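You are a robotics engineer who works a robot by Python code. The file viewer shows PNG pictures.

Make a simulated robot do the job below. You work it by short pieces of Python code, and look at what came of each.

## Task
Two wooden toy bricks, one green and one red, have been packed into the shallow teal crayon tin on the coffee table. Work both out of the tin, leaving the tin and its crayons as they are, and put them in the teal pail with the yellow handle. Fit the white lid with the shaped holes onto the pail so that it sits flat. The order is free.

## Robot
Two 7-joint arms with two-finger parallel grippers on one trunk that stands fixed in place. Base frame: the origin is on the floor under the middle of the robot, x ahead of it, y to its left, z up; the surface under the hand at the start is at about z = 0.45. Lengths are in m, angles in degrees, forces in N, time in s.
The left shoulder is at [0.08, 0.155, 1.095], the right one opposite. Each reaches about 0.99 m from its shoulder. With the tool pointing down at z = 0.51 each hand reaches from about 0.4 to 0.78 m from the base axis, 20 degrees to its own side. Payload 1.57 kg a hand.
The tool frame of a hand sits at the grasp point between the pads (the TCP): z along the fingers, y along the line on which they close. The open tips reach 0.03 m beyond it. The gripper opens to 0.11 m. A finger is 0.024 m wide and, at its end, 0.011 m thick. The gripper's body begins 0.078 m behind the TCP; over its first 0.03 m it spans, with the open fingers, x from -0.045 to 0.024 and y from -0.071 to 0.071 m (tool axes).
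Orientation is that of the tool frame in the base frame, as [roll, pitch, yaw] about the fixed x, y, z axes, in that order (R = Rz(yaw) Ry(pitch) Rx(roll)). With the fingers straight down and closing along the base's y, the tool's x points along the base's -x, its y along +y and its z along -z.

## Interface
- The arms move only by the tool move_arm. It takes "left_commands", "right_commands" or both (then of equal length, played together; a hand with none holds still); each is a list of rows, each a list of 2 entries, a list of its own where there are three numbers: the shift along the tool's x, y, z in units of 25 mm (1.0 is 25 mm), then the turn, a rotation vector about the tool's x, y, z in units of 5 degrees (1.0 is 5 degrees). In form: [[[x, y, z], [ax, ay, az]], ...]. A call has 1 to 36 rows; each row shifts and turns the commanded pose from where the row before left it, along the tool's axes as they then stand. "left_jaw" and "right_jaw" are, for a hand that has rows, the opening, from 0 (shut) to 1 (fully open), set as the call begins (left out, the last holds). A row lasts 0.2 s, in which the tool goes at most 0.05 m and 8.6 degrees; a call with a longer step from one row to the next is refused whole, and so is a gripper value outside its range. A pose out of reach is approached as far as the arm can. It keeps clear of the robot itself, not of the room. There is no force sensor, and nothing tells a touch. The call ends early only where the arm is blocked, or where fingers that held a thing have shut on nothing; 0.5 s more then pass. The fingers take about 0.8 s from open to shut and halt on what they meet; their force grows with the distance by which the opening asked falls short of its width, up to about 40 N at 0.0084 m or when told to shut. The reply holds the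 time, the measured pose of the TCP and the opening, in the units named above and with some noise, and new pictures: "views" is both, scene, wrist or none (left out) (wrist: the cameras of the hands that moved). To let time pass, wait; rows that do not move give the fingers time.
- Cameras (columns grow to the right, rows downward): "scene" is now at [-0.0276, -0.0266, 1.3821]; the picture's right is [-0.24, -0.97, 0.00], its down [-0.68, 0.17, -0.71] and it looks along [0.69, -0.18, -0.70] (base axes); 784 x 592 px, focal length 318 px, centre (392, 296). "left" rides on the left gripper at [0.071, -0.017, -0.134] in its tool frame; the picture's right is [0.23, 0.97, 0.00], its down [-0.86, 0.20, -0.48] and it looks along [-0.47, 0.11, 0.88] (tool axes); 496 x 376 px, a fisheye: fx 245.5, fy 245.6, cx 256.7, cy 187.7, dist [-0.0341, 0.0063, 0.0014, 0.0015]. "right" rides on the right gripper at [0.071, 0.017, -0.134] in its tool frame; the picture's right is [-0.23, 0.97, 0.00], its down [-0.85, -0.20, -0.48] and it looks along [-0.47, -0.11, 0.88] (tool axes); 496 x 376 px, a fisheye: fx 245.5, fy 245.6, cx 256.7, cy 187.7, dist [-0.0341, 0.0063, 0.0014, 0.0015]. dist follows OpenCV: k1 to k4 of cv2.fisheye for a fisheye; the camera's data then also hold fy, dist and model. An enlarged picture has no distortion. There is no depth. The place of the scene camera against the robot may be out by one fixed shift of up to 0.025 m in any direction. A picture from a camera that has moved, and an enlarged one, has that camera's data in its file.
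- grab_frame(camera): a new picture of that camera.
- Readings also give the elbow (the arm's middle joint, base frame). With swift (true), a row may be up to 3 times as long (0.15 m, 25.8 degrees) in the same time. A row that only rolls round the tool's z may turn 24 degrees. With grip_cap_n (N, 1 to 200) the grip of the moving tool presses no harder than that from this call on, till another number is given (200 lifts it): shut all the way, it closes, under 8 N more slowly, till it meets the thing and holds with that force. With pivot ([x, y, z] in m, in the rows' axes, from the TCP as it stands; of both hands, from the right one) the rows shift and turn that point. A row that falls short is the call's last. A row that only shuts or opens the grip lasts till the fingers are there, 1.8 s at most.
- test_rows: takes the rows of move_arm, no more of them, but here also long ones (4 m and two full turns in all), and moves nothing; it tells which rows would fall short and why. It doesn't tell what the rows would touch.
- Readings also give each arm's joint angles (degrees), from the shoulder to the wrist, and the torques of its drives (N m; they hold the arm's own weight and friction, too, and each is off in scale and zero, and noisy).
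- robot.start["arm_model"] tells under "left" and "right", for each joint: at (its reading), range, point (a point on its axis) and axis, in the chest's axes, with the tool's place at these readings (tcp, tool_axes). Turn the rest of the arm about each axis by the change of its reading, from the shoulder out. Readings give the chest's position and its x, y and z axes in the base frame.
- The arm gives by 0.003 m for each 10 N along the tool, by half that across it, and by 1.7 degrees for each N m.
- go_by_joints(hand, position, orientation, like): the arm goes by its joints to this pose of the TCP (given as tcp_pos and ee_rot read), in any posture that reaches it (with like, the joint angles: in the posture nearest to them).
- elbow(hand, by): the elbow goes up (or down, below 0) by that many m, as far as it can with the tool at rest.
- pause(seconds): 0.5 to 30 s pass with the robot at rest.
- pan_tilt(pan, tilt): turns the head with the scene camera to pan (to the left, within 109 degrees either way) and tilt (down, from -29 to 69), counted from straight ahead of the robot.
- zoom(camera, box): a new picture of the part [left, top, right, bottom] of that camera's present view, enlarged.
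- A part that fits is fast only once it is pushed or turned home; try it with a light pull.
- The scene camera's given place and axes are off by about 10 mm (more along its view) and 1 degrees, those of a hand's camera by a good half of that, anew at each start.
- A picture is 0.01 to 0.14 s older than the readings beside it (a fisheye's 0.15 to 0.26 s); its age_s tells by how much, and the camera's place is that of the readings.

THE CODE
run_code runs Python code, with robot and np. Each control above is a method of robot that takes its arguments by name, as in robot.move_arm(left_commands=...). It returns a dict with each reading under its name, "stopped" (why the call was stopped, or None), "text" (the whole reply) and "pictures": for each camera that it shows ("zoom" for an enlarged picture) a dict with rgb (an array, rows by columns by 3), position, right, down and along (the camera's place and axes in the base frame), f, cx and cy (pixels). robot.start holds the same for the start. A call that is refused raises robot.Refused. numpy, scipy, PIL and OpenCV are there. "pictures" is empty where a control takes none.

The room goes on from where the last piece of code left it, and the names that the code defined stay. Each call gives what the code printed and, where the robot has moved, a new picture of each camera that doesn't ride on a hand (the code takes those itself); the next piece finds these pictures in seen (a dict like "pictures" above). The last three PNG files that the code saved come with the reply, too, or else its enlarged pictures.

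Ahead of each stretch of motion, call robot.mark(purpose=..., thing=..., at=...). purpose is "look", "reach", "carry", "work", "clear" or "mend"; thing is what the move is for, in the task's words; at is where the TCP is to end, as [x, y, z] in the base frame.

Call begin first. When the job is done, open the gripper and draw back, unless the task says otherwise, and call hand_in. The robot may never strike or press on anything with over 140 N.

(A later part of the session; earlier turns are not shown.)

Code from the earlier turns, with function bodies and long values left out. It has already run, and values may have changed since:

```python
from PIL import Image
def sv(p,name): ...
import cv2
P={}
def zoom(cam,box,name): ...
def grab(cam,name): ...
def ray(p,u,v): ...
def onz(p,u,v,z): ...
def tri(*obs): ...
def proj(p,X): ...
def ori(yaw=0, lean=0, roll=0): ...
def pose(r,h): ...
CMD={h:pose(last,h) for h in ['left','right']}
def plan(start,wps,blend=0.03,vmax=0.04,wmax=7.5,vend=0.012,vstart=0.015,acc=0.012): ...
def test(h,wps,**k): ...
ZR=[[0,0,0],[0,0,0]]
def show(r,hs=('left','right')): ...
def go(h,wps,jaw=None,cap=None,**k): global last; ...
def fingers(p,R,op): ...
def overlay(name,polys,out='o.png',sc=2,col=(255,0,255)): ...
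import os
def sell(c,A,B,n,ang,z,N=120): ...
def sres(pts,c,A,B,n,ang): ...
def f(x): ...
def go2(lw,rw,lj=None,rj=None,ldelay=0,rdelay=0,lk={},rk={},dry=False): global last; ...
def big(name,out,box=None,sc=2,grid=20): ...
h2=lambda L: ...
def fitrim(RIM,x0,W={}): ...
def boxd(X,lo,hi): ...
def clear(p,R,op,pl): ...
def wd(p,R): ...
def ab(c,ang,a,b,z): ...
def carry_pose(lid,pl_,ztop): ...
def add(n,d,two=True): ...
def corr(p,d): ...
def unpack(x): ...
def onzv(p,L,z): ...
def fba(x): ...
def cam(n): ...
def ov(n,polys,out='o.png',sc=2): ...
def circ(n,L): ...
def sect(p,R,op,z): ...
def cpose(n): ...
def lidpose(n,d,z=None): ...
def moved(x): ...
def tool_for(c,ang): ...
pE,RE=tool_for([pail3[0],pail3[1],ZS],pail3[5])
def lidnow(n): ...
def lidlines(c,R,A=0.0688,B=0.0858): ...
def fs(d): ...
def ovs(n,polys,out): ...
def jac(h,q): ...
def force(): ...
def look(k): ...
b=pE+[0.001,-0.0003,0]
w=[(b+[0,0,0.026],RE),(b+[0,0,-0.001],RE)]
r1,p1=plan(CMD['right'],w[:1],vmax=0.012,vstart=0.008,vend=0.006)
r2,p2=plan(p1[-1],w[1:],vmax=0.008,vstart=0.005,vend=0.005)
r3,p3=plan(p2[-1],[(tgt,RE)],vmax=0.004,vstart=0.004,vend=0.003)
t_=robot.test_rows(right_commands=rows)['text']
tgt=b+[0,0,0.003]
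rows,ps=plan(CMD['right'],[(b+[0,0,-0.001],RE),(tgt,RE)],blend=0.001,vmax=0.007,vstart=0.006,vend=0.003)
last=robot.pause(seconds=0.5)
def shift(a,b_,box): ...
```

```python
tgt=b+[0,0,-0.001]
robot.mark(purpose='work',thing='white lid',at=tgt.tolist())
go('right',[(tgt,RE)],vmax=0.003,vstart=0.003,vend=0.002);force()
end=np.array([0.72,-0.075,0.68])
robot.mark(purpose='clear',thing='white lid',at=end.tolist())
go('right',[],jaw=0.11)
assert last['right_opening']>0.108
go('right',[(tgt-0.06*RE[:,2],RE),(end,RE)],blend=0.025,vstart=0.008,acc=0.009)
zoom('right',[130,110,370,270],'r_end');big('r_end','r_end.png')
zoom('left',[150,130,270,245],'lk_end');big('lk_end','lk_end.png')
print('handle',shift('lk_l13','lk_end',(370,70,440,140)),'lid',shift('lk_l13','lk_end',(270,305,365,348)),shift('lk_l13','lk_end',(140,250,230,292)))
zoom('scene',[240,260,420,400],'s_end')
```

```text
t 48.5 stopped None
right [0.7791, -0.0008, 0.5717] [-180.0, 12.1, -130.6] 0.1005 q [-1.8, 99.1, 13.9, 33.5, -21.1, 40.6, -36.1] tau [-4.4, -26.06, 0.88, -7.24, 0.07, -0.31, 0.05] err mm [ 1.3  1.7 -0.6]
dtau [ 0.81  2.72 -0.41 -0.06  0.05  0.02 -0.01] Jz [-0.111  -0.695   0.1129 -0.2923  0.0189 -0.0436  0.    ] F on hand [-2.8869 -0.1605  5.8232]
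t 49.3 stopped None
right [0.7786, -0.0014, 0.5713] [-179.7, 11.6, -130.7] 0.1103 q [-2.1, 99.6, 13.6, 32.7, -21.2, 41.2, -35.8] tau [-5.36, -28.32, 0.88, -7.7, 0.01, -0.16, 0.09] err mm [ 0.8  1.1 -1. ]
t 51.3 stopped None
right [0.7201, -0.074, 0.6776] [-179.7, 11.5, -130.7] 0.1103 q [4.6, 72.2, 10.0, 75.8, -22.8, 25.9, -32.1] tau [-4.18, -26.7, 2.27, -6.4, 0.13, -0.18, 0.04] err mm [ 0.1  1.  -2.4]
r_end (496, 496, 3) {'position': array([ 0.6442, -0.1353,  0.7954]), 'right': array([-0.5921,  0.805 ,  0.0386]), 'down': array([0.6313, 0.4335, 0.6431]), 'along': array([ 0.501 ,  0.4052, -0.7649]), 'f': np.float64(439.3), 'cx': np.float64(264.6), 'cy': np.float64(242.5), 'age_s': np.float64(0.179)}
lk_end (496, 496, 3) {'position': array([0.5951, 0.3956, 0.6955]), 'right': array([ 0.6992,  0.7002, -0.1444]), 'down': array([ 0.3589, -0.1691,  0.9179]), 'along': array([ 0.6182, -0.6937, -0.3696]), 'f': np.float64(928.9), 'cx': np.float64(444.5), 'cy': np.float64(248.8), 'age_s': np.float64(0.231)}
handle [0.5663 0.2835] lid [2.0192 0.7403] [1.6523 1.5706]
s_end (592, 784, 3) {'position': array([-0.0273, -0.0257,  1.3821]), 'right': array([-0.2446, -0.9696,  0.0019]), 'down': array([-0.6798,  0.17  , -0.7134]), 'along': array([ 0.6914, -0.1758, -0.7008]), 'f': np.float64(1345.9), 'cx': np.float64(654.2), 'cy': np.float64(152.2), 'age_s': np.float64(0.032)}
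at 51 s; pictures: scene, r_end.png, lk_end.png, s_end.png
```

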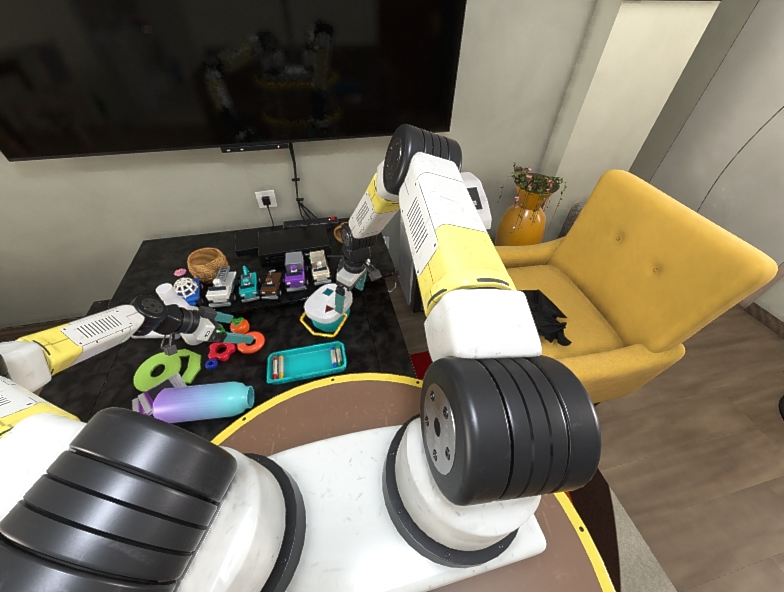

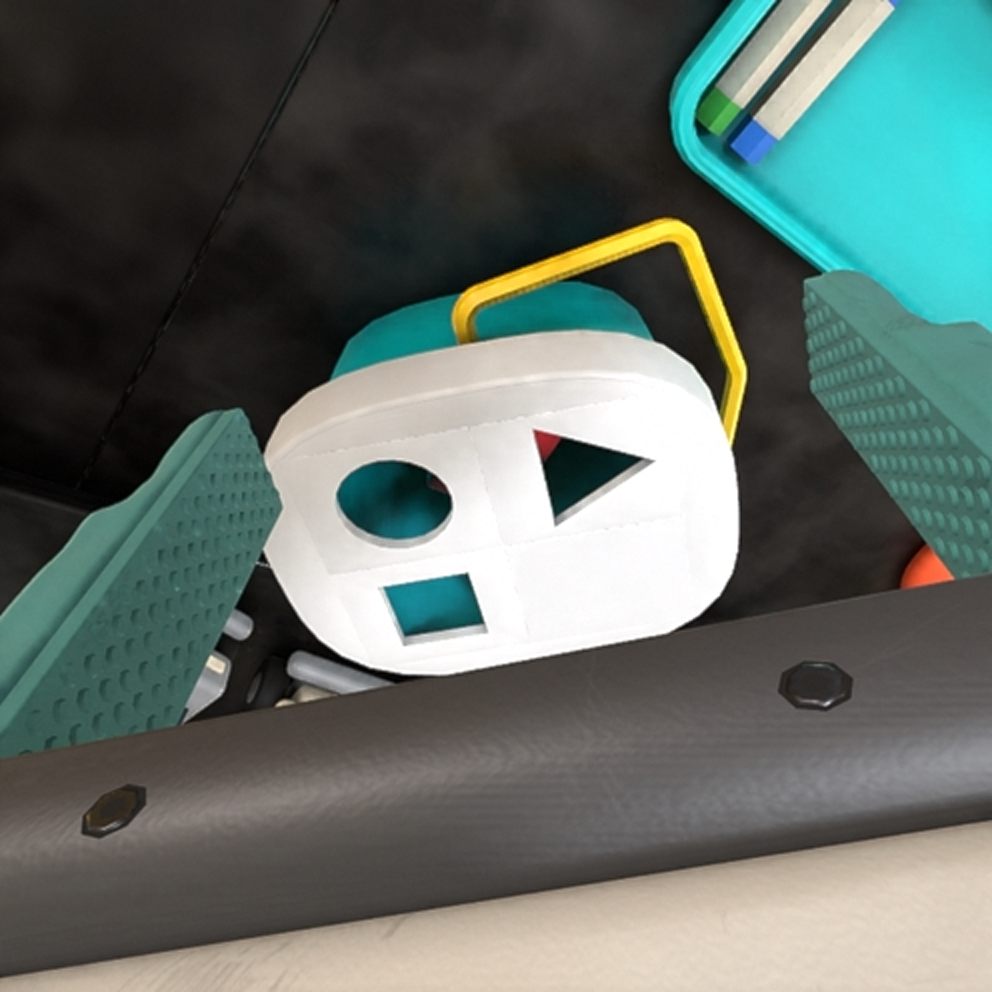

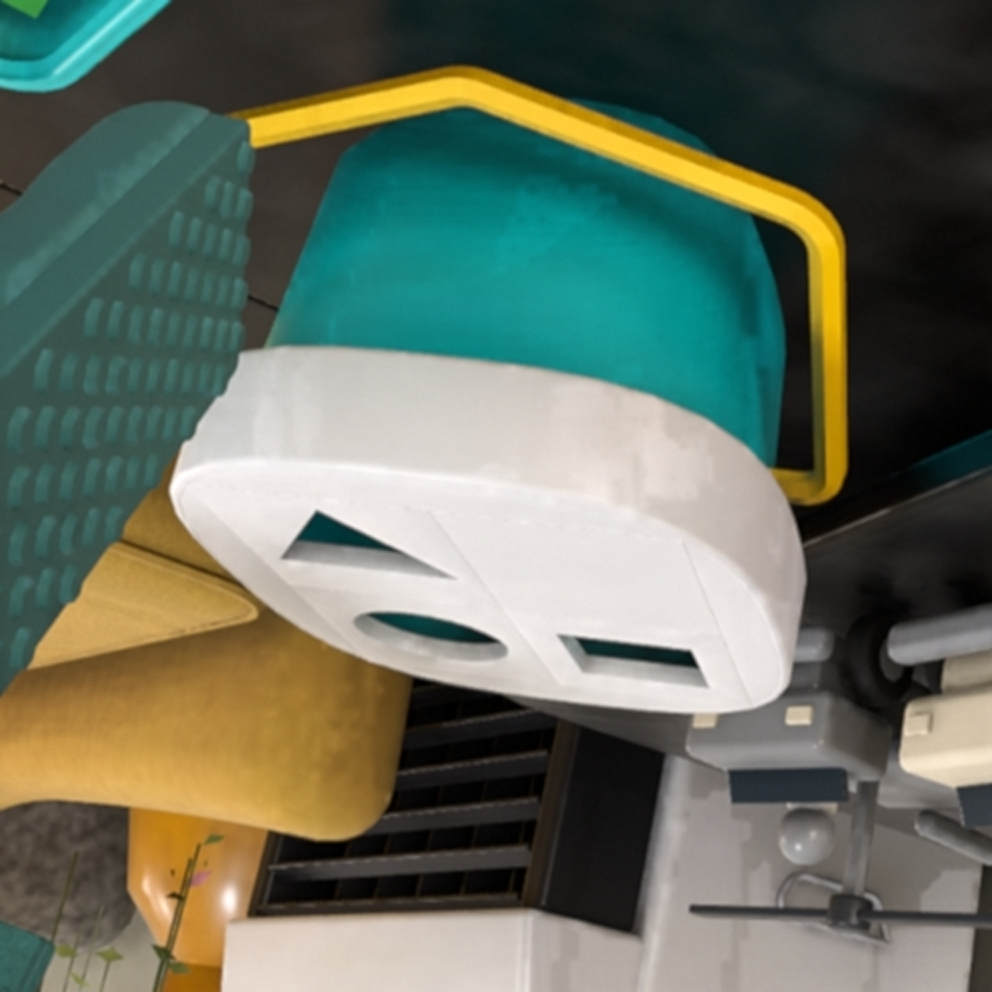

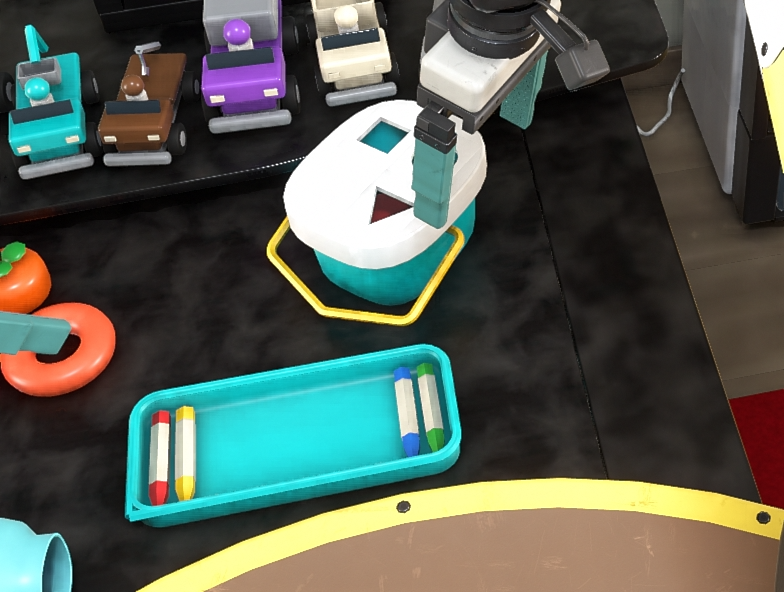

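Request:
hand_in()

```text
Handed in.
```

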